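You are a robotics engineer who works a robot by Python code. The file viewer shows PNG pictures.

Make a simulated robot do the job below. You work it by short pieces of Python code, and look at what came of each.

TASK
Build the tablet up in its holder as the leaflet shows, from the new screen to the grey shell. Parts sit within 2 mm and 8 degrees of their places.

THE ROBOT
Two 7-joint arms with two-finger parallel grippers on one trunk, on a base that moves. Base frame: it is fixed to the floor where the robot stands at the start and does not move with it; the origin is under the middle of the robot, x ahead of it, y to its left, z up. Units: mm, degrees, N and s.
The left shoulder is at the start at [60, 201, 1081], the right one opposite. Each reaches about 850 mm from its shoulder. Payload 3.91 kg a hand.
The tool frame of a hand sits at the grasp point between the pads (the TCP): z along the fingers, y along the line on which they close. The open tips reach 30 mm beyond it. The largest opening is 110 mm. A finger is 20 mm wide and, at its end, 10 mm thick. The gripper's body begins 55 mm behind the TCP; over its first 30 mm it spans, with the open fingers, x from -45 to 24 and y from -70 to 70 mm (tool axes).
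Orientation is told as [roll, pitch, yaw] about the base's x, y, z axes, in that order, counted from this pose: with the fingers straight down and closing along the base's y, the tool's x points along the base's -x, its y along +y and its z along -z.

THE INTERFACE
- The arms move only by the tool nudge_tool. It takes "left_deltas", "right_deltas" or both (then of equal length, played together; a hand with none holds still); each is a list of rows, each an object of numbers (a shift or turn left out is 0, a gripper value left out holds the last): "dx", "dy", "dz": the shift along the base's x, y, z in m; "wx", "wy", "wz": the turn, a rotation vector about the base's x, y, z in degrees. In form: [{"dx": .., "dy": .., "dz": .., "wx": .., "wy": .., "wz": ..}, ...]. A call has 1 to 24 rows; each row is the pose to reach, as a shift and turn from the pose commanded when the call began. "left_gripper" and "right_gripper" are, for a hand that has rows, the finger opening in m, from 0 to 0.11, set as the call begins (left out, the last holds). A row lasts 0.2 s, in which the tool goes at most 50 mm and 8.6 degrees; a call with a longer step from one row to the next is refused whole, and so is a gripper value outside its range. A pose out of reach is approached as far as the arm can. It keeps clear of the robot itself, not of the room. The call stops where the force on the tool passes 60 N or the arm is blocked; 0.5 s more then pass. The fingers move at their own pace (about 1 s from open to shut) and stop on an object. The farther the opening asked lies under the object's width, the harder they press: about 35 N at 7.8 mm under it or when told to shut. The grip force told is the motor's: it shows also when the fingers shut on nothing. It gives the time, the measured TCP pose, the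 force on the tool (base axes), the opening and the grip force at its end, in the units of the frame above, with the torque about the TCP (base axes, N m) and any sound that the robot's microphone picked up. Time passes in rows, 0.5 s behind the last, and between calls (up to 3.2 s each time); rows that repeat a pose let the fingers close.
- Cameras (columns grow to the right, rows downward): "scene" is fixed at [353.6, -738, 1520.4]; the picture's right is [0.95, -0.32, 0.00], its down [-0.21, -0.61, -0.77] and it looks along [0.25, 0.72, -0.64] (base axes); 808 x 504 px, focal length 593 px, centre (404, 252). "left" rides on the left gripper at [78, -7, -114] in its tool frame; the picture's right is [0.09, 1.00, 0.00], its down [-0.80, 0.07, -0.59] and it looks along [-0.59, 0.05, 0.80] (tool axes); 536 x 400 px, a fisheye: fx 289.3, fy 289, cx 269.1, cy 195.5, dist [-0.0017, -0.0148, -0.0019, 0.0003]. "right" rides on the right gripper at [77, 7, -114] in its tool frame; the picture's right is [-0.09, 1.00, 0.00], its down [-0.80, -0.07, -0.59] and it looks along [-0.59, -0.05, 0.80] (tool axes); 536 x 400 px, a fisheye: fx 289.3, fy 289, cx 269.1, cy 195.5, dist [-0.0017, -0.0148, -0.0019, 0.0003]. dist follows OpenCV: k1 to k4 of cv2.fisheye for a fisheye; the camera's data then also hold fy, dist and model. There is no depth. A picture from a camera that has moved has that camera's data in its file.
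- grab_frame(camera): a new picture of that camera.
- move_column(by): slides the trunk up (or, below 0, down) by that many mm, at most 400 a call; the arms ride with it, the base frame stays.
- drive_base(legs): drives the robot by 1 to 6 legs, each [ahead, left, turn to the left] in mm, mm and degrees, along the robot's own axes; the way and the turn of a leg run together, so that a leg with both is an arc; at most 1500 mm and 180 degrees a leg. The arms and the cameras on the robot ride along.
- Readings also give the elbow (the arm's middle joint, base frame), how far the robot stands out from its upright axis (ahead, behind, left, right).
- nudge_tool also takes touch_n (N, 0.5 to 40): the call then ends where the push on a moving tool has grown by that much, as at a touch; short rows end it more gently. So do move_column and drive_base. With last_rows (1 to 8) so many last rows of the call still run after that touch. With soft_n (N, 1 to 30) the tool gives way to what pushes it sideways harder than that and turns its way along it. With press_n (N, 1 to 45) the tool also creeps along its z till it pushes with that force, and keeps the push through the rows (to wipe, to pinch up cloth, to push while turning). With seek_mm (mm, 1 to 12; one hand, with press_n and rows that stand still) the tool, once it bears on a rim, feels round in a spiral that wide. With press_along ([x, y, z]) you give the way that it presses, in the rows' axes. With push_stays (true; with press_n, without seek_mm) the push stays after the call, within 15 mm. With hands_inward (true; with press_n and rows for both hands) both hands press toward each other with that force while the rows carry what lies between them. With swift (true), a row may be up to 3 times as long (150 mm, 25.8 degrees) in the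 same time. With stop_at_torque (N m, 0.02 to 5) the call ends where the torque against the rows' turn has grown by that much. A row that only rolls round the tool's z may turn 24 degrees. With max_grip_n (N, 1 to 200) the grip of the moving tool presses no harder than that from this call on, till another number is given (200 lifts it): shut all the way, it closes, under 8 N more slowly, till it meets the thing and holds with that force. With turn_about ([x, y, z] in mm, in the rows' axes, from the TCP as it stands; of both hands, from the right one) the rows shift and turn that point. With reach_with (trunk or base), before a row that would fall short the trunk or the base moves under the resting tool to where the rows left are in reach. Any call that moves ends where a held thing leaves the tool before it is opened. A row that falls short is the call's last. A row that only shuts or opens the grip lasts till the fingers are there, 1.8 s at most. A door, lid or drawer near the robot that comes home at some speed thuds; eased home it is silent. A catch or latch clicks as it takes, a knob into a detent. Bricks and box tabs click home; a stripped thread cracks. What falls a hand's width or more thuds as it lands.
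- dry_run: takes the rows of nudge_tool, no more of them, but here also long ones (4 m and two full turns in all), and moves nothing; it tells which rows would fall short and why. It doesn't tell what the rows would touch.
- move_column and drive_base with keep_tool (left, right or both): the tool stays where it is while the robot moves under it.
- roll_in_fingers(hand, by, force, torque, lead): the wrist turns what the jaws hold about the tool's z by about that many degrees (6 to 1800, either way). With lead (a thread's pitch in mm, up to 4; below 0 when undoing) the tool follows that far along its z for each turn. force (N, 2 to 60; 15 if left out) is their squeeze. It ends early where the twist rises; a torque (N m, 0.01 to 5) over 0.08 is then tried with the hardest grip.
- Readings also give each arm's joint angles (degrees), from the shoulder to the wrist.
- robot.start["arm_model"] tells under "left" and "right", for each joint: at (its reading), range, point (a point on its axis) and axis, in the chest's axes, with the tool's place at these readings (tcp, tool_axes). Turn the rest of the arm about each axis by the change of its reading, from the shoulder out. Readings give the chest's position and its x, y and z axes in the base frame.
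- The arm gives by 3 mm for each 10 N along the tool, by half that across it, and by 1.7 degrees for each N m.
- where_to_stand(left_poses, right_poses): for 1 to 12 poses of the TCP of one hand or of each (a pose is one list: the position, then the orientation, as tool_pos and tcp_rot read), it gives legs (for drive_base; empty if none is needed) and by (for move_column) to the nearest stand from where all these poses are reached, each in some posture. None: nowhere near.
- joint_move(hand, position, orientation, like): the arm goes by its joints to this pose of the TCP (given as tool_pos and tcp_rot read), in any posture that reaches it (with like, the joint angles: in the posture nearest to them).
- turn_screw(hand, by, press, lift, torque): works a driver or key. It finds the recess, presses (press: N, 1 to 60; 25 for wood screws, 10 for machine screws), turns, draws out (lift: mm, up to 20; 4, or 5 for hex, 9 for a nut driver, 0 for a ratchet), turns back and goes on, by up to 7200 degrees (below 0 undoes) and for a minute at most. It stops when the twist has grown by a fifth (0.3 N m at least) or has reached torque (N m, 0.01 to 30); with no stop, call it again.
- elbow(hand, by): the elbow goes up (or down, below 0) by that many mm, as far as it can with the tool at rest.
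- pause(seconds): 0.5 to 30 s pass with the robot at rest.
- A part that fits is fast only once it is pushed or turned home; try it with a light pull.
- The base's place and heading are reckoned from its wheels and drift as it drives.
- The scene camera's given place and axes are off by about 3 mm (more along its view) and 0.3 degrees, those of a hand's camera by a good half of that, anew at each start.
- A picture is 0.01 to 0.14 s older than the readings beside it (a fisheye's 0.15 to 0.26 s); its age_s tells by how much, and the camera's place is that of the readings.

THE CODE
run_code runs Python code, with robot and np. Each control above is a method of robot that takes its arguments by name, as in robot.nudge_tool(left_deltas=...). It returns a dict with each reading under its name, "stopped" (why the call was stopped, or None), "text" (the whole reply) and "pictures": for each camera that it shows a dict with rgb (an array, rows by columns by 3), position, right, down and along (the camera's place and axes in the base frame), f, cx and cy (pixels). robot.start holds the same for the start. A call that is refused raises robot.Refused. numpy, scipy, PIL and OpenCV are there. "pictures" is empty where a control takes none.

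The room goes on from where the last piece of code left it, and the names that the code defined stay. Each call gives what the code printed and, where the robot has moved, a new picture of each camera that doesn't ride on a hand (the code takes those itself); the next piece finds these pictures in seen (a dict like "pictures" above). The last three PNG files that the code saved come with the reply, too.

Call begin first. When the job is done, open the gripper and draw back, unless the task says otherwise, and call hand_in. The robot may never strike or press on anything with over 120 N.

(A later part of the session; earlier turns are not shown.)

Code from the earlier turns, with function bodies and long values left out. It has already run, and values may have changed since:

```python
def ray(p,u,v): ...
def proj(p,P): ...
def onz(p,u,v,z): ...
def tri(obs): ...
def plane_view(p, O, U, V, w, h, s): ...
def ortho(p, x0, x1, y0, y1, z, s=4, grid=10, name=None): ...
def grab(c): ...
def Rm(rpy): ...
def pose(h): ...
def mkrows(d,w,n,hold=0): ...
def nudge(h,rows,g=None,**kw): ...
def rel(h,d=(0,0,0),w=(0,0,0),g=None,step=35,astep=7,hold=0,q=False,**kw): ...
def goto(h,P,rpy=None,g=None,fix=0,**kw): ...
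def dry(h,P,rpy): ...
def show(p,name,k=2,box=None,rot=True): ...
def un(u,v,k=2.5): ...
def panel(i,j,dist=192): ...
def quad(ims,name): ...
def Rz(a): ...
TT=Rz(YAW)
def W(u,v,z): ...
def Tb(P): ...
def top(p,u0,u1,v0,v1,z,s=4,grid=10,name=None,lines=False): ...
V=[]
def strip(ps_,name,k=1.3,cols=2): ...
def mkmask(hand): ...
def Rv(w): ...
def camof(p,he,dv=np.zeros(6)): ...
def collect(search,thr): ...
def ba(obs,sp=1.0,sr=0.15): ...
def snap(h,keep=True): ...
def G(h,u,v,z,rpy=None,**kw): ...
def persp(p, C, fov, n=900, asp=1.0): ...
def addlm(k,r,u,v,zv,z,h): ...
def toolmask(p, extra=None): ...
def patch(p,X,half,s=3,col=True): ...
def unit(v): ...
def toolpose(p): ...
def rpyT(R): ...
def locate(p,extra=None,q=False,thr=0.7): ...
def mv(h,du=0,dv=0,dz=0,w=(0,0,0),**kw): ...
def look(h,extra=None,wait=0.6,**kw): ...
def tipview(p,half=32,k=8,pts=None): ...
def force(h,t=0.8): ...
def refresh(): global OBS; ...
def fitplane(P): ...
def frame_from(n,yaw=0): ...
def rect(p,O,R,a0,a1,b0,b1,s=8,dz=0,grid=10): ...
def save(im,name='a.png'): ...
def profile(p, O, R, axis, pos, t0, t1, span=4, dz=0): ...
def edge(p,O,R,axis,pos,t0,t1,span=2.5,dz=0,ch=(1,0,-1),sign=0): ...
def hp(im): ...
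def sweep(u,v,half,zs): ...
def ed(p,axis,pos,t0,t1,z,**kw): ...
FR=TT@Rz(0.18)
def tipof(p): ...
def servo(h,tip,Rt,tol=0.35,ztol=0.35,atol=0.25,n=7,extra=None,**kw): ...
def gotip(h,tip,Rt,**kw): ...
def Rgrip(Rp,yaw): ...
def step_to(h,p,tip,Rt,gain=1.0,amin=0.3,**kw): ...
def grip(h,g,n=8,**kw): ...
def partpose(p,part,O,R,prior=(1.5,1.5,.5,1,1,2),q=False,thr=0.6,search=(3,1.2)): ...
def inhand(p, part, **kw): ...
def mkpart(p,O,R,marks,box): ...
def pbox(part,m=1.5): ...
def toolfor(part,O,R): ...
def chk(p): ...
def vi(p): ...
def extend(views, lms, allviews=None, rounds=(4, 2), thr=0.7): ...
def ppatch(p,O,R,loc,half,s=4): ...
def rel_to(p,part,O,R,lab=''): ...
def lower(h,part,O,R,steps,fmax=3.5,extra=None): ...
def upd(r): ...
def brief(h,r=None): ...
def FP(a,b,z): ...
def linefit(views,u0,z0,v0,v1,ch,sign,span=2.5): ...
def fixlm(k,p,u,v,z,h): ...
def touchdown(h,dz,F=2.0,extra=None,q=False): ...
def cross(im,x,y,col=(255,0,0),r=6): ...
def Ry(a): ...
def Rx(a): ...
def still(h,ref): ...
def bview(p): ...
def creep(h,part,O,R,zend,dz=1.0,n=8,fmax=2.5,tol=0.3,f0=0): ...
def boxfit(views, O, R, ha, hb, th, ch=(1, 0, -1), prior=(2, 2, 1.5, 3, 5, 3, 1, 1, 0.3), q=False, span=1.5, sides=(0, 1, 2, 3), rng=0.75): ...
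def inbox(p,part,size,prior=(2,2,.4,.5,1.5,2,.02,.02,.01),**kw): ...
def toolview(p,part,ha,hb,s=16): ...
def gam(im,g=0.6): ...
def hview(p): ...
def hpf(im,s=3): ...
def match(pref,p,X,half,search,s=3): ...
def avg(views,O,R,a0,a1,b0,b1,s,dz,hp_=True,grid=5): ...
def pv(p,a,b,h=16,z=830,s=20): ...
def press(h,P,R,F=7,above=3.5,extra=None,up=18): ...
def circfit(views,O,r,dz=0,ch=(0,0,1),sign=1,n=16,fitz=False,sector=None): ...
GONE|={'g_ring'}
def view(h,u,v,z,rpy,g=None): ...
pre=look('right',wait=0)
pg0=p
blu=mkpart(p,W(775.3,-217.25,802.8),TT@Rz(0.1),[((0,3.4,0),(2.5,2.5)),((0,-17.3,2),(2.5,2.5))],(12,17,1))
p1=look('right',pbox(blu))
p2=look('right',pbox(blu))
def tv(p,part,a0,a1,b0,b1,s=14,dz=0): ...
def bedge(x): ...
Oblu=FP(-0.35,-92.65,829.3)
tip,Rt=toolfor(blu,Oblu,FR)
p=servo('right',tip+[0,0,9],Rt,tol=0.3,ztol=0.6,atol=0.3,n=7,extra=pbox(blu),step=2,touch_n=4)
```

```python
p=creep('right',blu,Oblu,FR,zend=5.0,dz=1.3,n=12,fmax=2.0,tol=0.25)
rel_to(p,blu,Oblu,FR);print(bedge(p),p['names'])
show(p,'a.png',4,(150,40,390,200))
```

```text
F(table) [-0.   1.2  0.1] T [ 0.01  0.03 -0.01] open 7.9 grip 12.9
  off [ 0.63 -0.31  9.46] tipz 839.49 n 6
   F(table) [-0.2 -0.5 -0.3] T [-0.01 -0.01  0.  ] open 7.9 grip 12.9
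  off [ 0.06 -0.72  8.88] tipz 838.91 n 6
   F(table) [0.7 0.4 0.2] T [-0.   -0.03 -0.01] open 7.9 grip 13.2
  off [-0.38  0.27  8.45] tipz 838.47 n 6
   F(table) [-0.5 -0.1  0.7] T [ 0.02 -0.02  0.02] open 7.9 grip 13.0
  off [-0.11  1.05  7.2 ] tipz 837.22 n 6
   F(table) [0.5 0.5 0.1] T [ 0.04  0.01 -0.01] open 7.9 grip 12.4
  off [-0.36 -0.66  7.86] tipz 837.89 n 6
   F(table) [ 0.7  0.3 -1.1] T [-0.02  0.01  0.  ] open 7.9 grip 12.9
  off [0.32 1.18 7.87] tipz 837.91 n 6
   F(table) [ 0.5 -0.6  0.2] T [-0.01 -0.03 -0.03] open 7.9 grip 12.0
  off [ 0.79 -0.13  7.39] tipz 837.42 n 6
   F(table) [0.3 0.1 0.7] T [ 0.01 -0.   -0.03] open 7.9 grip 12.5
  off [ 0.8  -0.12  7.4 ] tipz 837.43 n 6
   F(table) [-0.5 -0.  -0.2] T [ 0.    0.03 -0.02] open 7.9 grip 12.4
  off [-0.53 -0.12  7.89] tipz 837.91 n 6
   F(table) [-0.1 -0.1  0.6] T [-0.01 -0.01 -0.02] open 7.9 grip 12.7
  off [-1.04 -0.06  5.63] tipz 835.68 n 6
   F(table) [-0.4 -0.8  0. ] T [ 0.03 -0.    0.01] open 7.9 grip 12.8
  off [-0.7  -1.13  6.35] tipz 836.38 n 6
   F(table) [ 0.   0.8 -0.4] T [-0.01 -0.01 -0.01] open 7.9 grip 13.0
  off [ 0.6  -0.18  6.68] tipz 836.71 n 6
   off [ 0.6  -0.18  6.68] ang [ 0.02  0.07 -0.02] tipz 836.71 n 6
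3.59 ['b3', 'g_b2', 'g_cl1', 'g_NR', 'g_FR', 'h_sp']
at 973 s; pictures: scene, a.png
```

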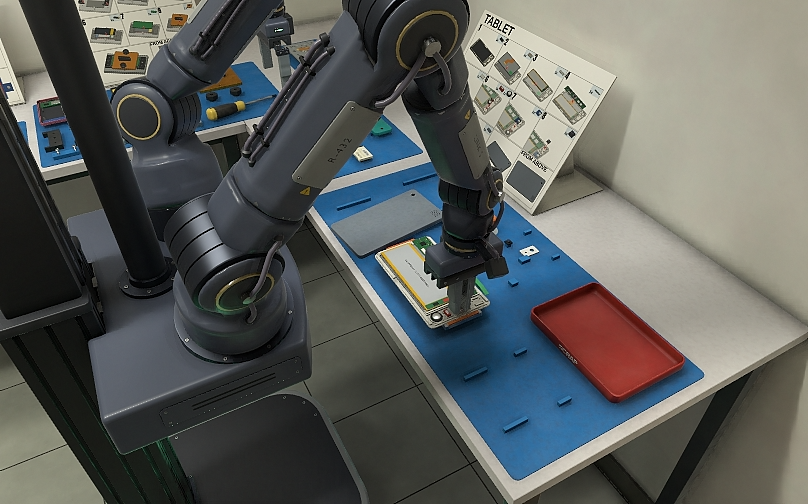

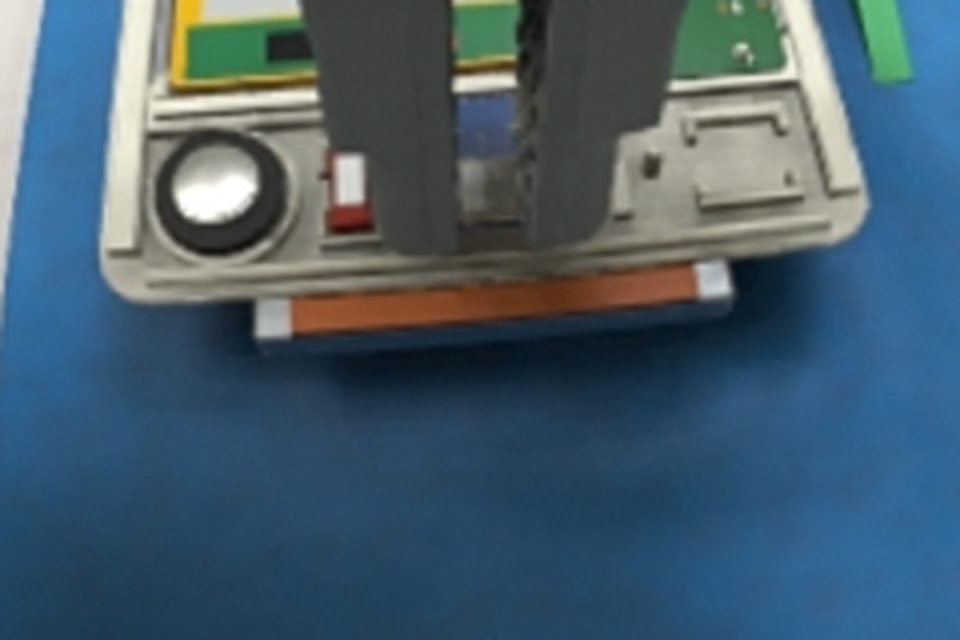

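```python
def creep2(h,part,O,R,zend,dz=1.0,n=8,fmax=2.0,tol=0.5,gain=0.4,chk=None,f0=0):
    for i in range(n):
        r=upd(robot.pause(seconds=0.6));f=Tb(r[h+'_wrist_force']);p=look(h,pbox(part),q=True,wait=0)
        Op=p['t']+p['R']@part['o'];d=FR.T@(Op-O);c_=chk(p) if chk else None
        print('  off',d.round(2),'tipz',tipof(p)[2].round(2),'n',len(p['names']),'F',f.round(1),c_)
        ok=np.abs(d[:2]).max()<tol
        if f[2]-f0>fmax or (ok and d[2]<zend+0.25) or i==n-1: break
        c=-d*gain;c[2]=-min(dz,max(d[2]-zend,0)) if np.abs(d[:2]).max()<1.5*tol else 0
        rel(h,FR@c,step=0.6,q=True,touch_n=5)
    return p
p=creep2('right',blu,Oblu,FR,zend=2.3,dz=1.0,n=10,chk=bedge)
show(p,'a.png',4,(150,40,390,200))
```

```text
off [ 0.62 -0.19  6.69] tipz 836.72 n 6 F [-0.1  0.2  0.2] 3.58
  off [-0.83 -0.29  4.78] tipz 834.79 n 6 F [ 0.1  0.7 -0.2] 3.46
  off [0.18 0.18 5.79] tipz 835.84 n 6 F [-0.1 -1.  -0.2] 3.53
  off [-0.41 -0.03  4.94] tipz 834.98 n 6 F [ 0.2  0.8 -0.3] 3.54
  off [0.6  1.21 3.79] tipz 833.82 n 6 F [0.5 0.8 0.3] 3.6
  off [0.13 0.78 4.21] tipz 834.24 n 6 F [ 0.1 -1.  -0.4] 3.61
  off [ 0.43 -0.13  3.64] tipz 833.68 n 6 F [ 0.1 -0.  -0.3] 3.49
  off [ 0.02 -0.58  3.1 ] tipz 833.13 n 6 F [-0.4 -0.2 -0.1] 3.68
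  off [-0.   -0.07  2.41] tipz 832.44 n 6 F [ 0.2  0.4 -0.3] 3.7
at 984 s; pictures: scene, a.png
```

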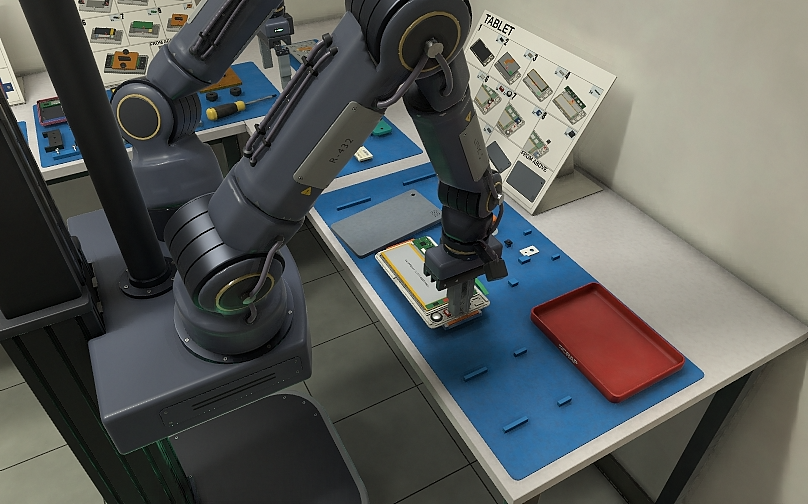

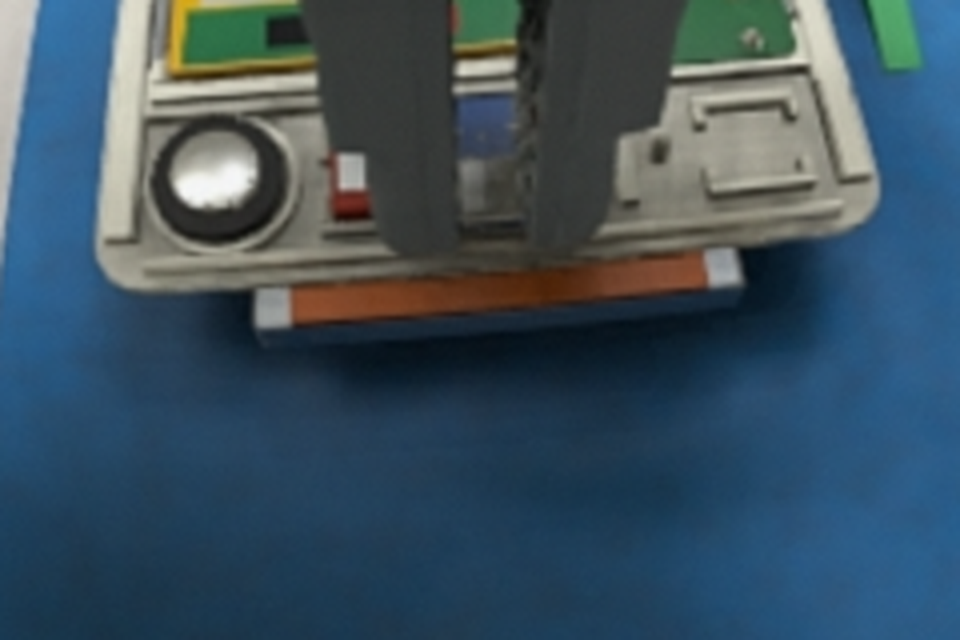

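```python
p=creep2('right',blu,Oblu,FR,zend=-0.5,dz=0.7,n=7,fmax=1.3,tol=0.6,gain=0.3,chk=bedge)
force('right')
show(p,'a.png',4,(150,40,390,200))
```

```text
off [-0.01 -0.09  2.49] tipz 832.52 n 6 F [ 0.1 -0.1 -0.4] 3.68
  off [-0.11  0.03  1.5 ] tipz 831.52 n 6 F [1.  1.4 1.4] 3.71
   F(table) [1.2 0.4 1.8] T [ 0.03 -0.04  0.03] open 7.9 grip 13.2
at 986 s; pictures: scene, a.png
```

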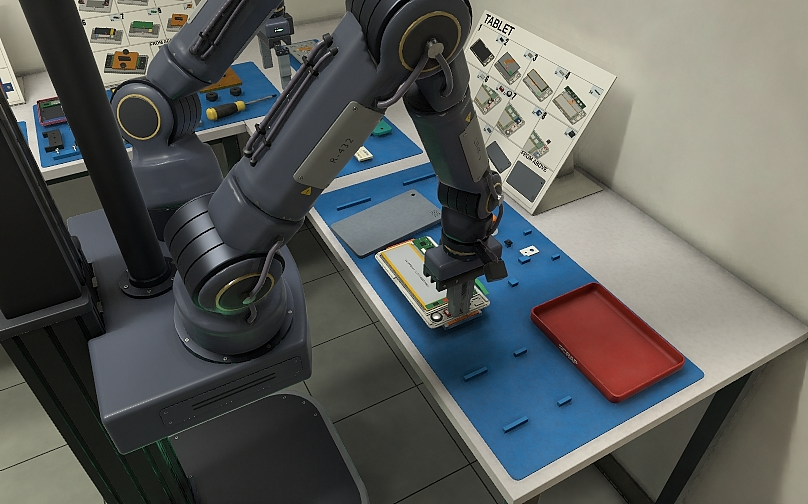

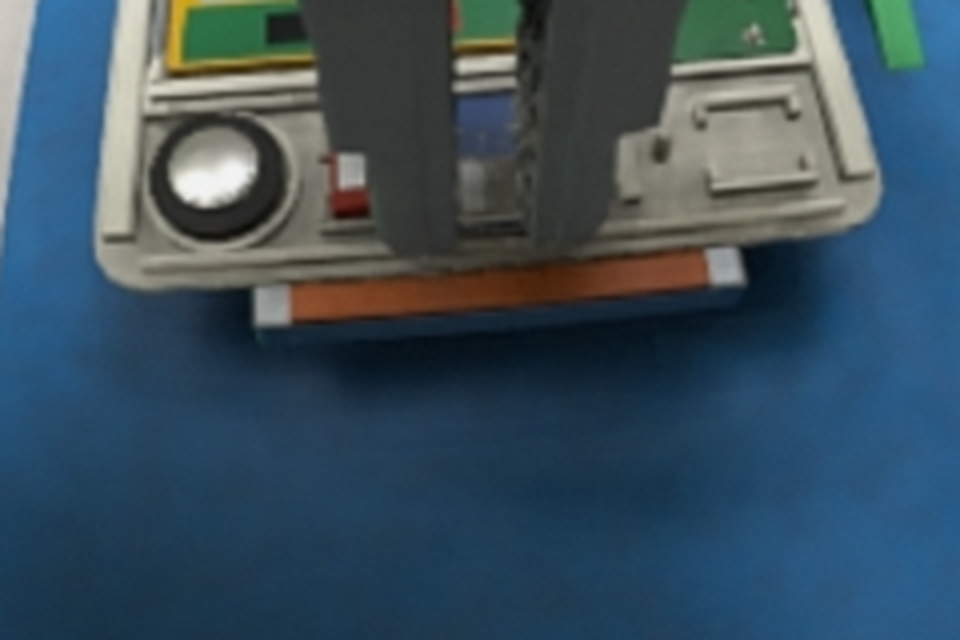

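```python
grip('right',11.2,n=6)
force('right');p=look('right',pbox(blu),wait=0)
mv('right',0,0,6,step=1.5);force('right')
mv('right',0,0,14,step=4)
grip('right',70,n=6,max_grip_n=200)
p=look('right');V.append(p)
save(pv(p,0,-99,h=20,z=829,s=22),'a.png')
G('right',610,-205,890,[0,-25,90],q=True); G('right',612,-195,876,[0,-48,90],q=True)
p=look('right')
save(gam(persp(p,FP(5,-99.5,830),110,1100,0.5),0.8),'b.png')
```

```text
right F [-1.2 -0.5  1.3] open 11.2 grip 0.0 stop 
   F(table) [-0.1  0.1  1.9] T [-0.01  0.04 -0.04] open 11.2 grip 0.0
right n 4 ok 3 tip [ 619.86 -239.08  830.37] rpy [ 0.67  0.1  90.32] read tip [ 619.  -240.1  831.2] dv [ 0.   0.8 -0.7]
   F(table) [1.  0.4 0.4] T [ 0.01 -0.02  0.  ] open 11.4 grip 0.0
right F [-0.1  0.2 -0.5] open 69.9 grip 0.1 stop 
right n 7 ok 6 tip [ 619.37 -239.8   852.11] rpy [ 0.97  0.07 90.29] read tip [ 619.1 -239.5  850.3] dv [-0.  -0.2  0.7]
locate: too few 1
at 998 s; pictures: scene, a.png, b.png
```

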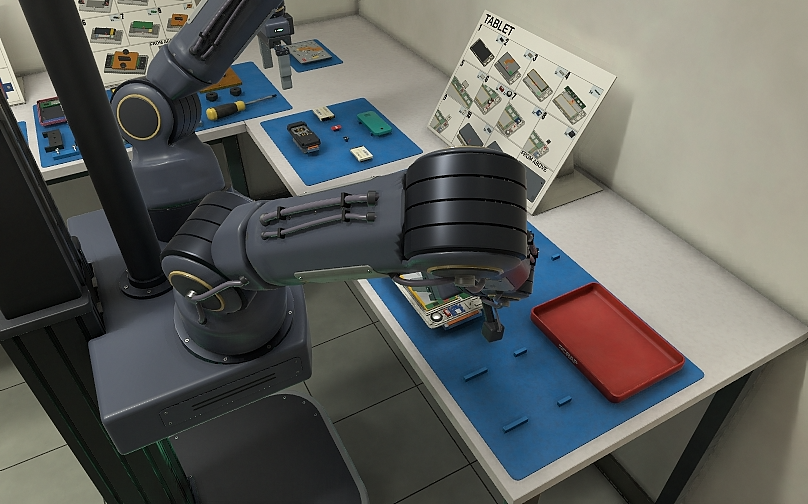

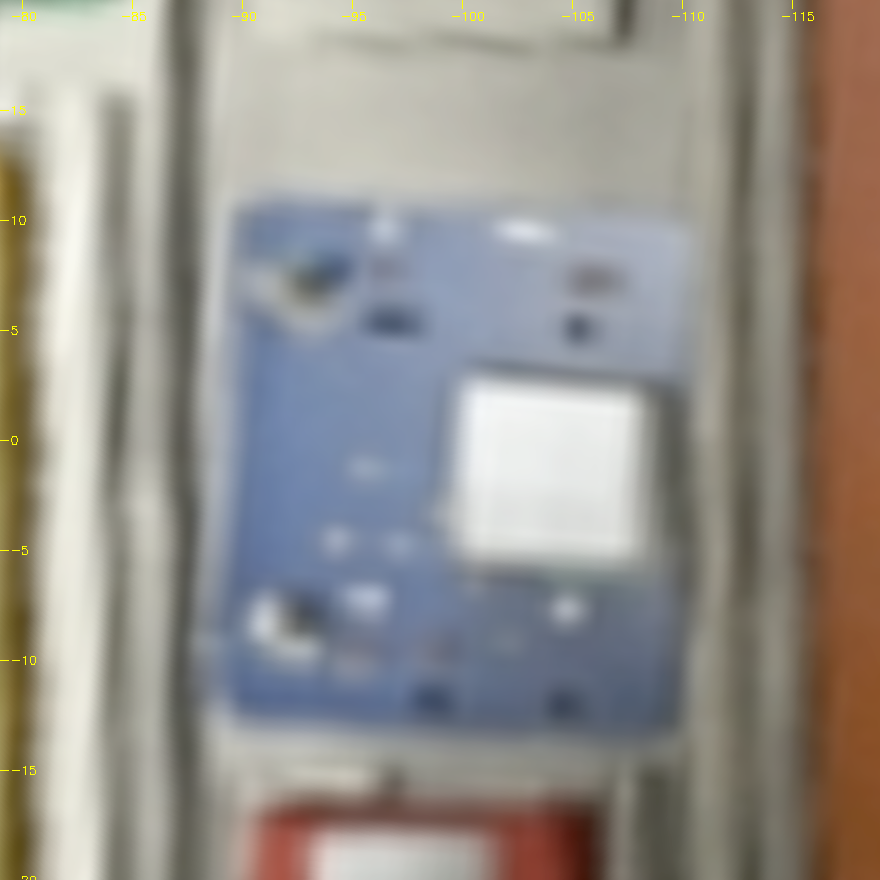

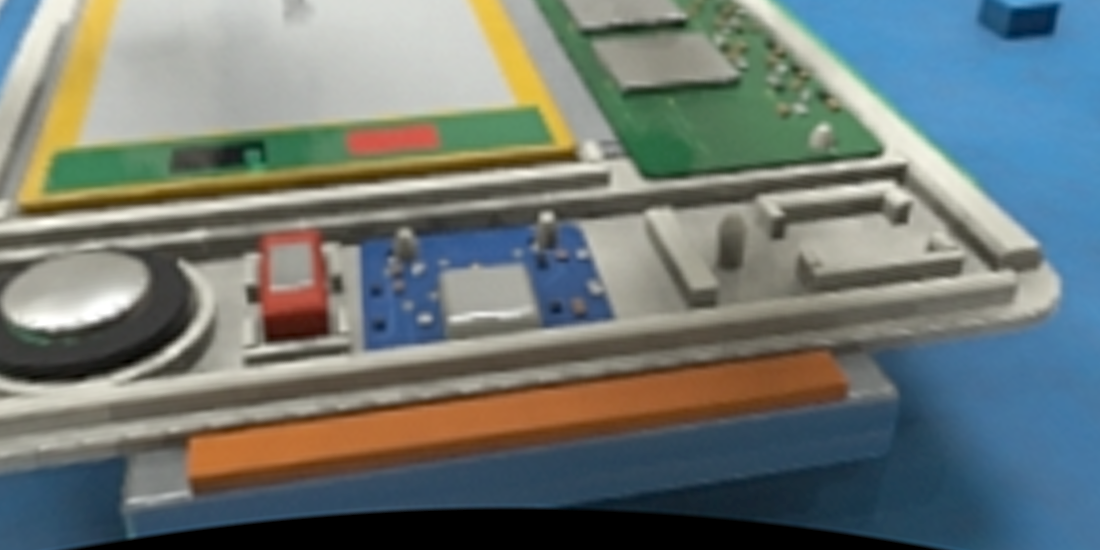

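```python
G('right',615,-215,890,[0,-22,90],q=True)
G('right',620,-238,885,[0,0,90],q=True)
p=press('right',FP(-0.5,-105.2,832.7),Rgrip(FR,90),F=6)
grip('right',70,n=6,max_grip_n=200)
p=look('right');V.append(p)
save(pv(p,0,-99,h=20,z=829,s=22),'a.png')
```

```text
right F [-0.2  0.   0.5] open 0.0 grip 27.1 stop 
  servo n 7 err [-1.48  1.46 -4.94] [ 0.01 -0.05 -0.11]
  servo n 7 err [ 0.14 -0.18 -0.2 ] [ 0.08 -0.06 -0.1 ]
   F(table) [0.5 0.2 0. ] T [-0.   -0.03 -0.02] open 0.0 grip 27.9
right F [-0.4 -0.2  0.7] open 0.0 grip 27.7 stop stopped in row 8 (right hand): the force on the tool changed by as much as was asked; the 
   F(table) [-0.3 -0.1  0.1] T [ 0.02 -0.    0.  ] open 0.0 grip 26.9
     tip [   0.01 -104.5 ] 831.7 6
   F(table) [-0.3 -0.9  4.4] T [0. 0. 0.] open 0.0 grip 26.9
     tip [   0.22 -104.73] 831.68 6
   F(table) [0.4 0.5 7.6] T [-0.01  0.02 -0.01] open 0.0 grip 27.2
     tip [   0.24 -104.71] 831.63 6
right F [0.6 0.1 0.2] open 69.7 grip 0.1 stop 
right n 7 ok 5 tip [ 618.77 -240.08  847.69] rpy [-0.22  0.1  90.87] read tip [ 618.3 -240.6  847.2] dv [-0.1  0.6  0.9]
at 1016 s; pictures: scene, a.png
```

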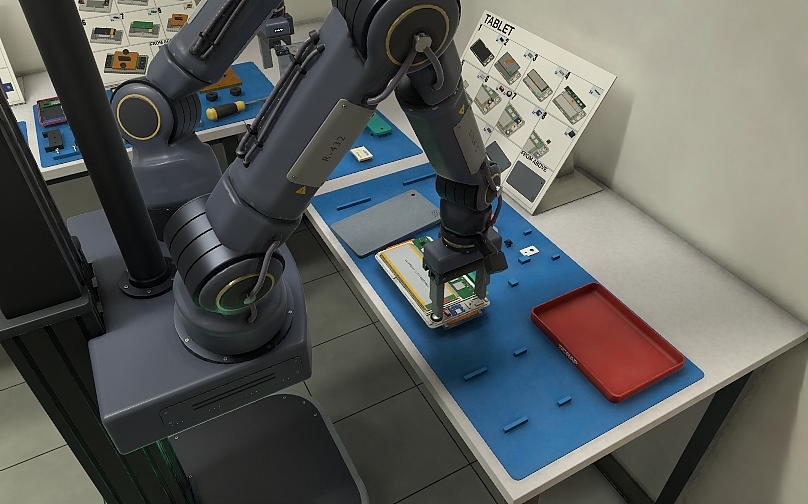

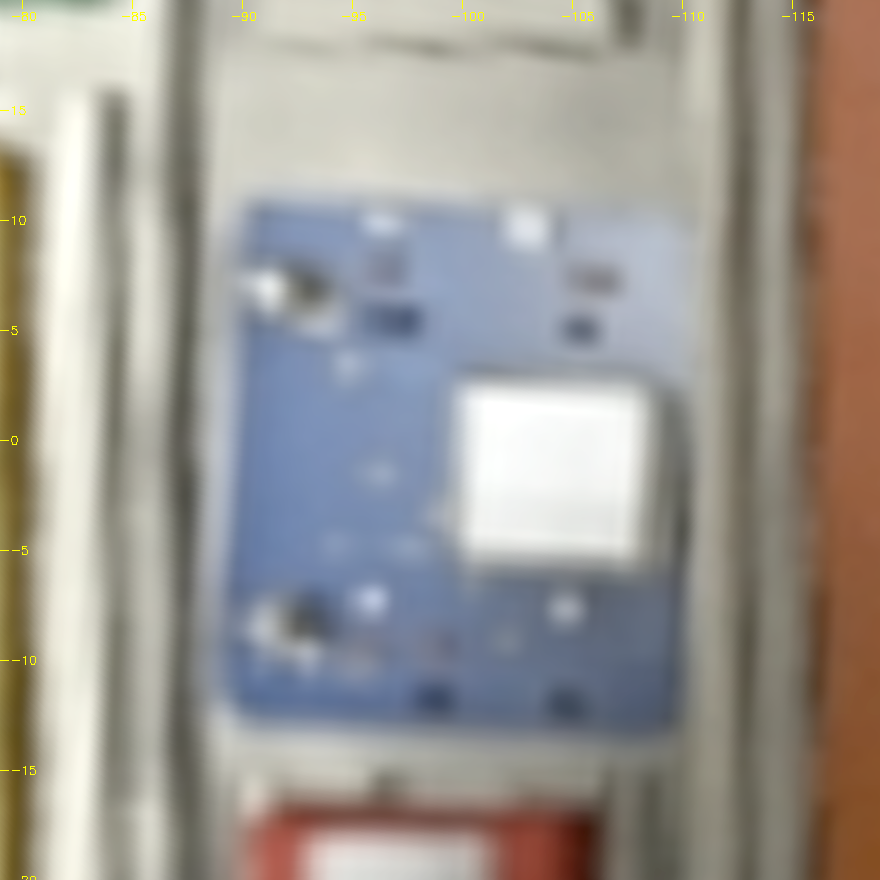

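```python
G('right',640,-225,900,[0,0,90],q=True)
G('right',790,-150,900,[0,0,90],q=True)
CV=[view('right',810,-116,862,[0,0,90],g=45)]
CV.append(view('right',833,-135,858,[0,0,90],g=60))
G('right',815,-130,895,[0,0,90],q=True)
ims=[gam(top(p,795,825,-131,-101,812,s=18,grid=5),0.5) for p in CV]
save(np.hstack(ims),'a.png')
show(CV[0],'b.png',2)
```

```text
right n 14 ok 11 tip [ 809.37 -116.84  831.03] rpy [ 0.09  0.17 90.11] read tip [ 808.7 -117.4  829.8] dv [-1.4 -0.9  0.1]
right n 11 ok 7 tip [ 833.96 -133.32  829.76] rpy [ 0.01 -0.36 90.09] read tip [ 833.6 -134.4  830.4] dv [-1.9  1.4  0.2]
at 1022 s; pictures: scene, a.png, b.png
```

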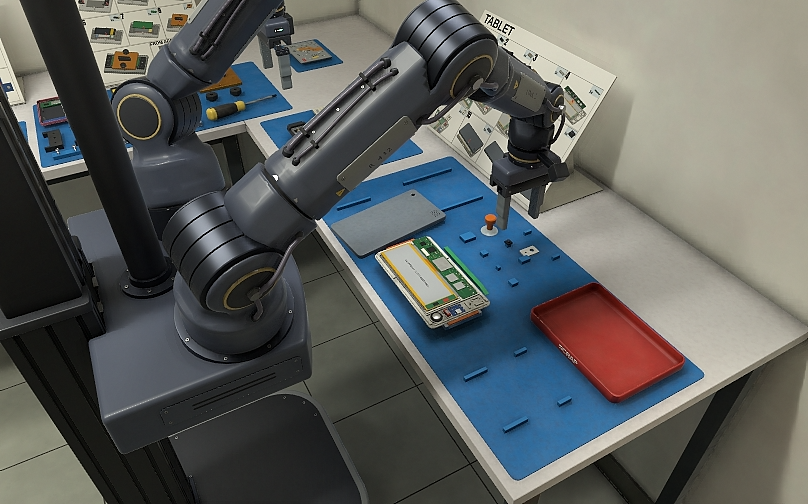

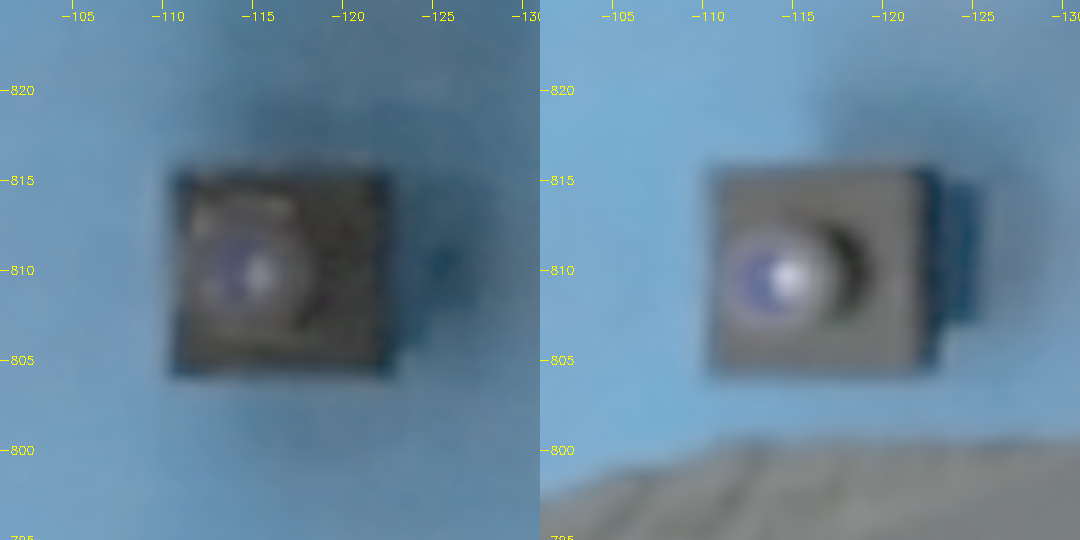

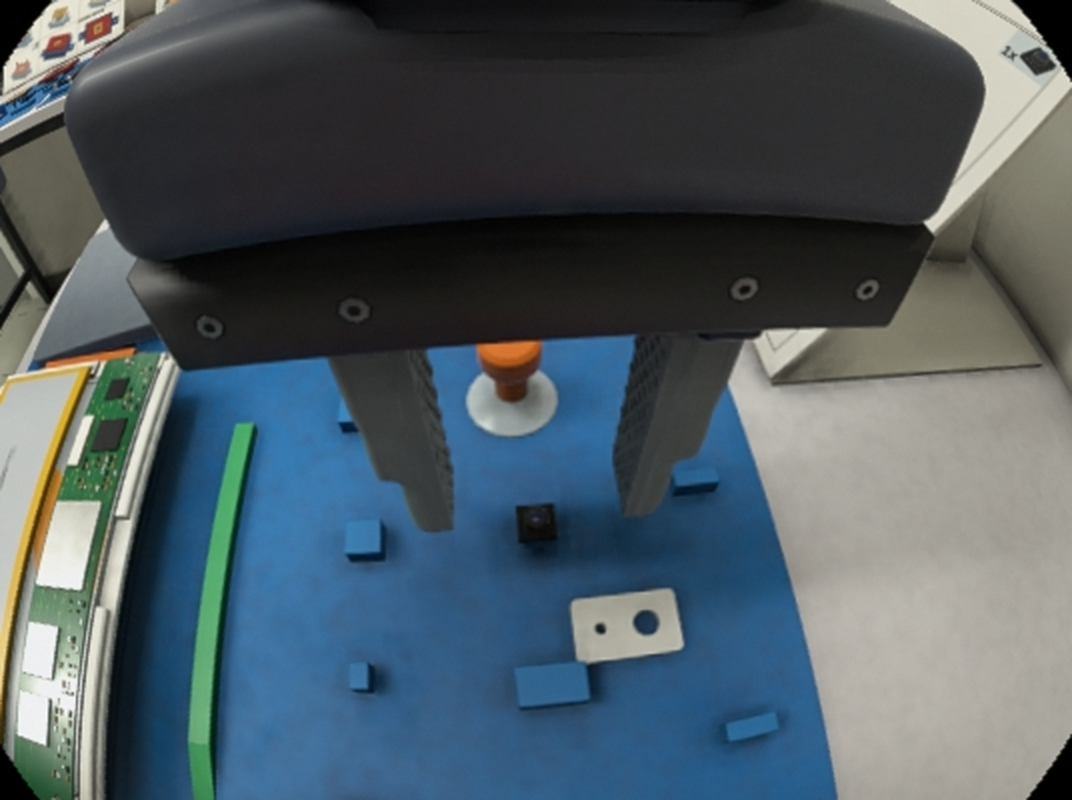

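```python
G('right',800,-140,915,[0,0,45],q=True,g=45)
G('right',800,-130,910,[0,0,0],q=True)
CW=[view('right',814,-116,866,[0,0,0],g=40)]
CW.append(view('right',835,-145,866,[0,0,0],g=50))
CW.append(view('right',760,-190,885,[0,0,0],g=50))
G('right',700,-225,905,[0,0,0],q=True)
CW.append(view('right',690,-225,890,[0,0,0],g=50))
CW.append(view('right',663,-234,880,[0,0,0],g=40))
show(CW[0],'a.png',2);show(CW[-1],'b.png',2)
for p in CW: print(p['names'])
```

```text
right n 4 ok 3 tip [ 814.43 -113.24  836.96] rpy [-0.54  0.32  0.04] read tip [ 815.4 -114.5  835.4] dv [-1.  -0.8  1. ]
right n 6 ok 5 tip [ 833.13 -144.39  837.54] rpy [0.03 0.13 0.07] read tip [ 834.2 -144.6  835.8] dv [-1.3  0.3  0.7]
right n 6 ok 6 tip [ 759.11 -191.37  855.91] rpy [-0.16 -0.36 -0.23] read tip [ 758.8 -192.9  855.2] dv [-0.1 -1.  -0.3]
right n 17 ok 16 tip [ 689.15 -222.45  859.55] rpy [-0.15  0.37  0.28] read tip [ 689.7 -223.3  860.5] dv [-1.7 -0.1 -0.6]
right n 17 ok 15 tip [ 663.29 -230.49  847.99] rpy [ 0.01 -0.27 -0.25] read tip [ 662.7 -231.1  848.5] dv [-0.6 -0.6 -1. ]
['cam', 'b1', 'b2', 'b3']
['brk', 'brk2', 'brkFL', 'cam', 'b2', 'b3']
['grille', 'b1', 'b2', 'b3', 'spL', 'g_FR']
['b1', 'b3', 'n1', 'f_c1', 'f_c2', 'f_cn', 'f_b1', 'spL', 'g_redF', 'g_b1', 'g_wb', 'g_smd', 'g_smd2', 'g_cl1', 'g_wall', 'g_cam', 'g_FR']
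['n1', 'f_c1', 'f_c2', 'f_cn', 'f_b1', 'spL', 'g_red', 'g_redF', 'g_blk', 'g_b1', 'g_wa', 'g_cl1', 'g_cl2', 'g_wall', 'g_cam', 'g_txt', 'g_FR']
at 1034 s; pictures: scene, a.png, b.png
```

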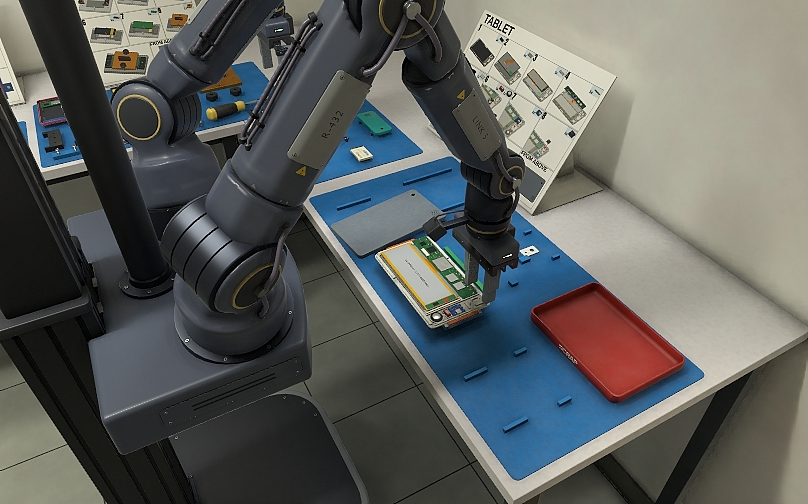

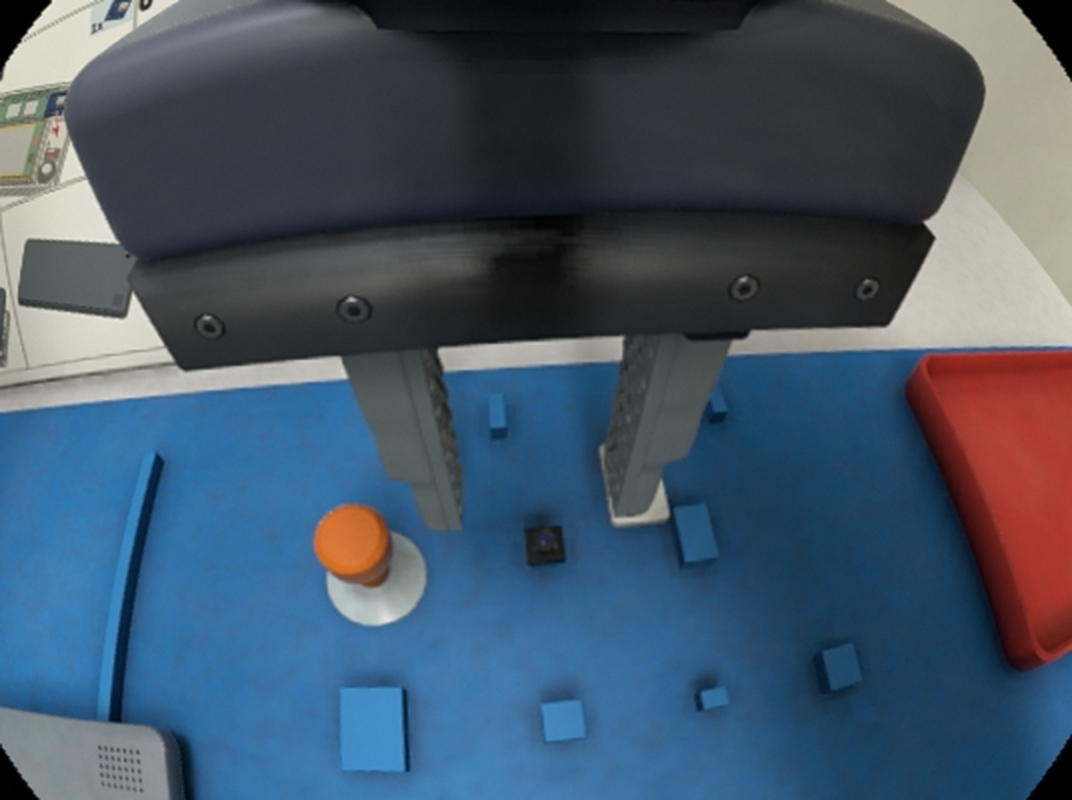

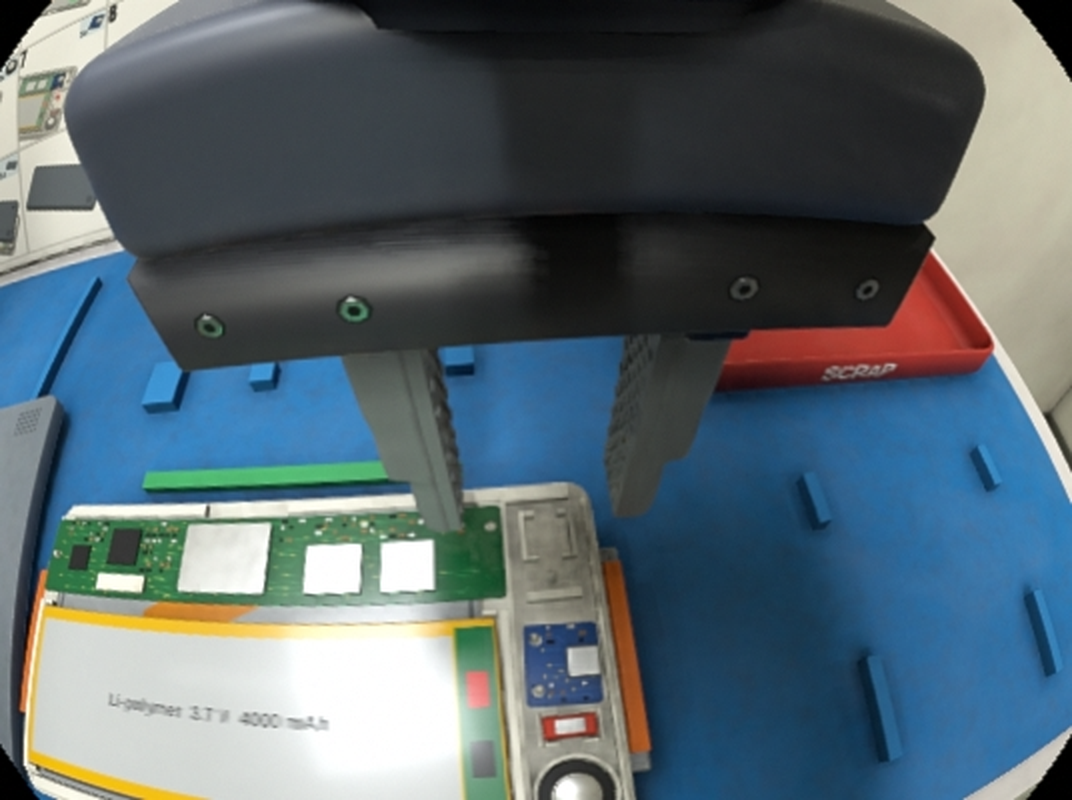

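```python
pa=CW[-1]
save(np.hstack([pv(pa,36,-99.5,h=17,z=830.1,s=16),pv(CW[-2],36,-99.5,h=17,z=830.1,s=16)]),'a.png')
ims=[gam(top(p,795,825,-131,-101,812,s=18,grid=5),0.5) for p in CW[:2]]
save(np.hstack(ims),'b.png')
Oc,Rc,*_=boxfit(CV+CW[:2],W(809.9,-116.1,812),TT,6,6,2.2,ch=(0,0,-1),prior=(2,2,1.5,.5,.5,3,1,1,.3))
for p in CV+CW[:2]: boxfit([p],Oc,Rc,6,6,2.2,ch=(0,0,-1),prior=(2,2,.01,.01,.01,3,1,1,.01))
```

```text
box [ 809.78 -116.18  812.08] [-0.37 -0.27 -0.01] size [11.94 11.87  2.38] n 64 mad 0.1
  box [ 809.81 -116.22  812.08] [-0.38 -0.27  0.71] size [11.73 11.72  2.2 ] n 16 mad 0.04
  box [ 809.77 -116.23  812.08] [-0.37 -0.27 -0.56] size [11.91 12.01  2.2 ] n 16 mad 0.02
  box [ 809.77 -116.17  812.08] [-0.38 -0.27  0.22] size [12.06 11.75  2.2 ] n 16 mad 0.09
  box [ 809.72 -116.2   812.08] [-0.37 -0.27 -0.09] size [12.27 12.16  2.2 ] n 16 mad 0.04
at 1034 s; pictures: a.png, b.png
```

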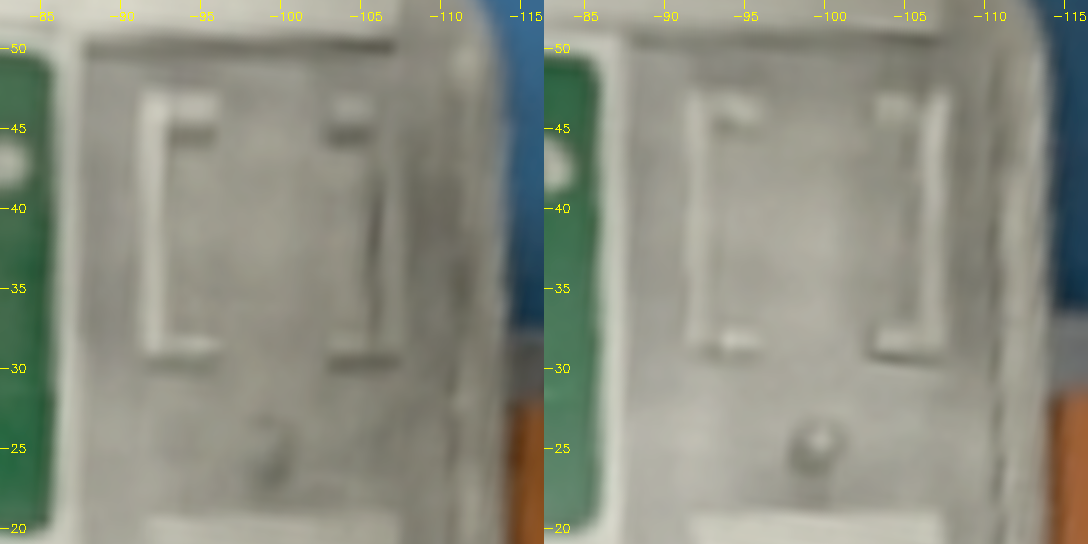

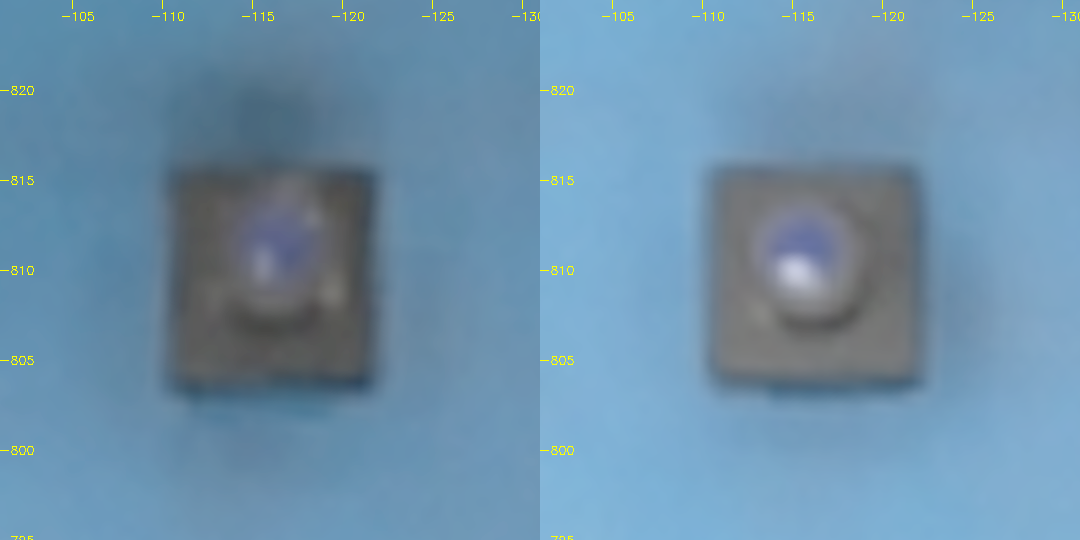

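```python
r0=CW[0]
extend(CW[:3]+CV,{'i_b0':(r0,757,-66,809.8,809.8,15),'i_b1':(r0,755,-117,809.8,809.8,9),'i_b2':(r0,755,-161,809.8,809.8,7),'i_b3':(r0,755,-205,809.8,809.8,9),'i_cup':(r0,792,-57,803,803,9),'i_b6':(r0,810,-166,809.8,809.8,12)})
Oc,Rc,*_=boxfit(CV+CW[:2],W(809.9,-116.1,812),TT,6,6,2.2,ch=(0,0,-1),prior=(2,2,1.5,.1,.1,3,1,1,.3))
Rg0=Rgrip(TT,0)
G('right',700,-215,905,[0,0,0],q=True,g=14)
G('right',814,-116,885,[0,0,0],q=True)
gotip('right',Oc+TT@[4.3,0,14],Rg0,step=10)
p=servo('right',Oc+TT@[4.3,0,7],Rg0,tol=0.4,ztol=0.6,atol=0.3,n=6,step=3,touch_n=4)
print(p['names'])
show(p,'a.png',4,(170,50,370,200))
save(gam(top(p,790,830,-136,-96,812,s=16,grid=5),0.6),'b.png')
```

```text
54 obs median 0.24 bad 9
  i_b0 [757.19 -65.89 808.7 ] 2
  i_b1 [ 755.   -117.07  809.81] 1
  i_b2 [ 754.99 -161.05  809.82] 1
  i_b3 [ 755.04 -205.64  808.98] 3
  i_cup [791.92 -57.09 803.07] 3
  i_b6 [ 811.36 -167.28  806.46] 2
  box [ 809.78 -116.24  812.13] [-0.01 -0.01  0.05] size [11.93 11.86  2.36] n 64 mad 0.09
  servo n 7 err [ 0.27 -2.73 -8.78] [ 0.14  0.17 -0.02]
  servo n 7 err [-1.02  1.33 -1.02] [ 0.15  0.17 -0.03]
  servo n 7 err [ 0.11 -0.64  0.04] [ 0.2   0.14 -0.03]
  servo n 7 err [ 0.1  -0.16 -0.53] [ 0.2   0.16 -0.04]
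['b1', 'b2', 'b3', 'i_b0', 'i_b3', 'i_cup', 'i_b6']
at 1043 s; pictures: scene, a.png, b.png
```

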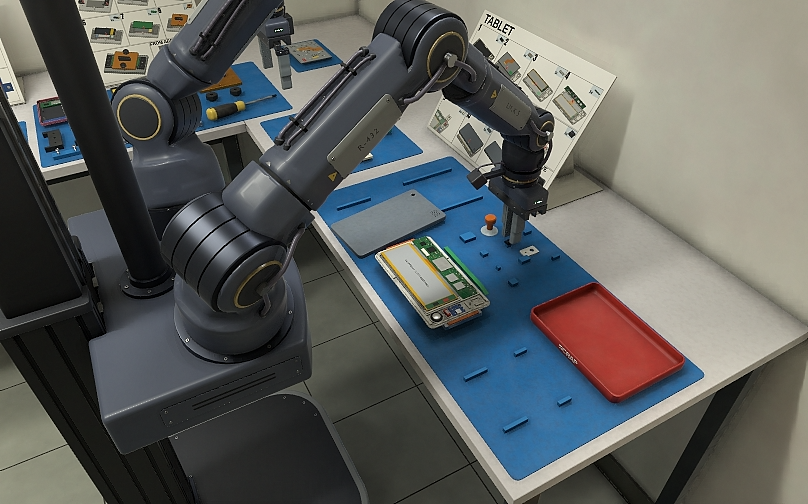

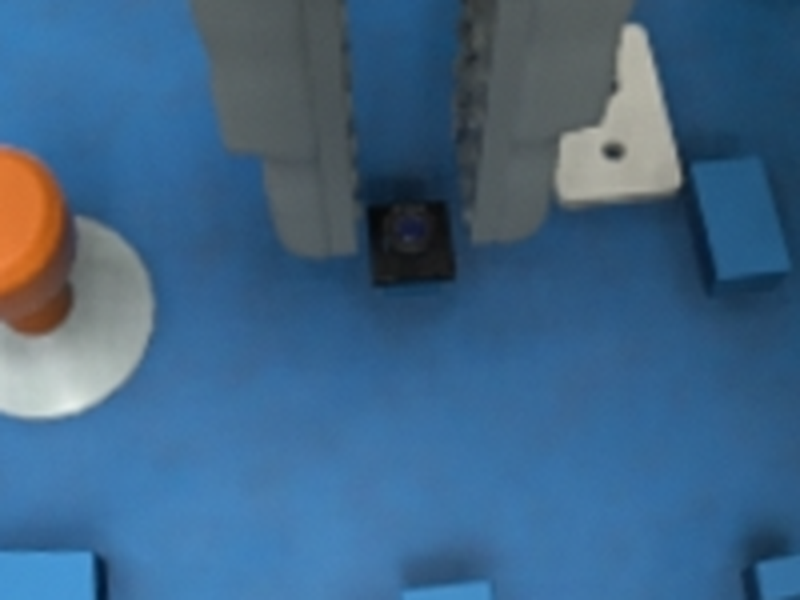

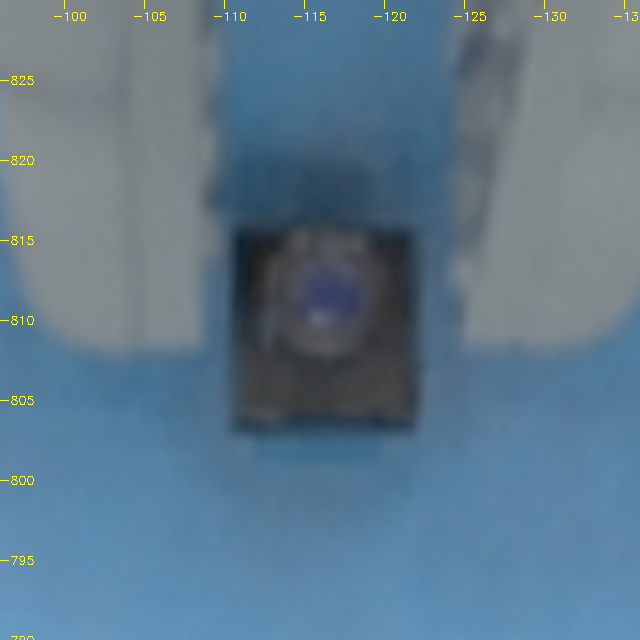

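```python
def servo2(h,tip,tol=0.3,ztol=0.3,n=8,gain=0.45,extra=None):
    for i in range(n):
        p=look(h,extra,q=True);e=tip-tipof(p);et=Tb(e);print('  servo2 n',len(p['names']),et.round(2))
        if (np.abs(et[:2])<tol).all() and abs(et[2])<ztol or i==n-1: break
        g=np.where(np.abs(et)>2,0.8,gain)
        r=rel(h,TT@(et*g),step=1.0,q=True,touch_n=3)
    return p
p=servo2('right',Oc+TT@[4.3,0.1,1.4],tol=np.array([0.7,0.3]),ztol=0.35,n=10)
pre=p;force('right')
save(gam(top(p,790,830,-136,-96,812,s=16,grid=5),0.6),'b.png')
```

```text
servo2 n 7 [ 0.14 -0.06 -6.07]
  servo2 n 7 [ 0.15 -0.06 -0.71]
  servo2 n 7 [-0.29  0.39  0.12]
  servo2 n 7 [ 0.15  0.36 -1.17]
  servo2 n 7 [-0.43 -0.76  0.02]
  servo2 n 7 [-0.35  0.16 -0.22]
   F(table) [ 0.3 -0.8 -0.3] T [ 0.02 -0.02  0.01] open 13.3 grip 0.0
at 1051 s; pictures: scene, b.png
```

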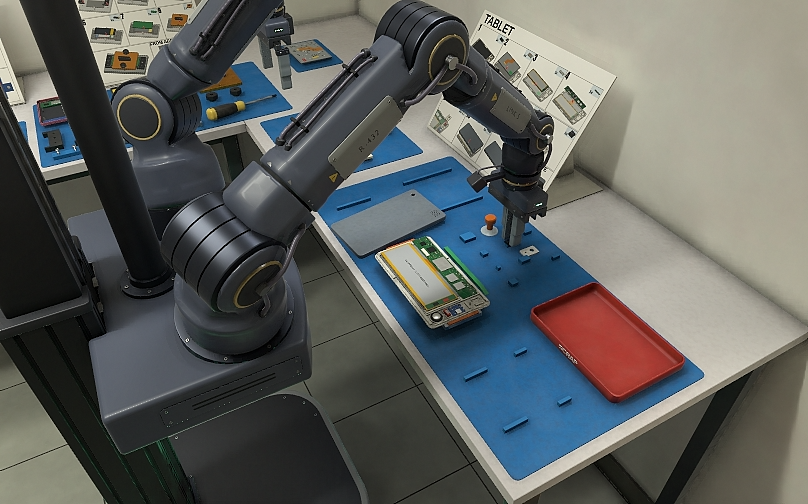

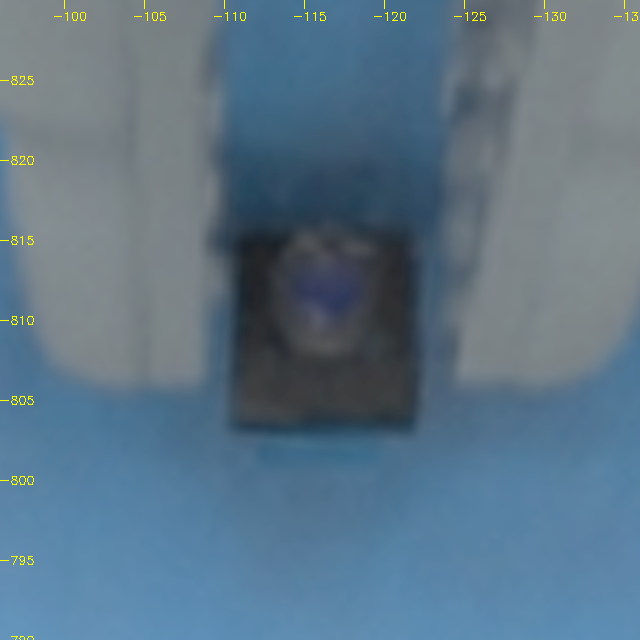

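```python
grip('right',0,n=12,max_grip_n=7)
force('right');p=look('right',wait=0)
GONE.add('cam')
save(np.hstack([gam(top(x,795,825,-131,-101,812,s=18,grid=5),0.55) for x in (pre,p)]),'b.png')
```

```text
right F [-0.2  0.3 -0.5] open 6.4 grip 8.3 stop 
   F(table) [ 0.2 -0.1  0.9] T [ 0.04 -0.01 -0.01] open 6.4 grip 8.6
right n 7 ok 7 tip [ 814.54 -116.42  814.11] rpy [ 0.21 -0.14  0.04] read tip [ 815.2 -117.8  813.2] dv [-1.2 -0.8  0.9]
at 1056 s; pictures: scene, b.png
```

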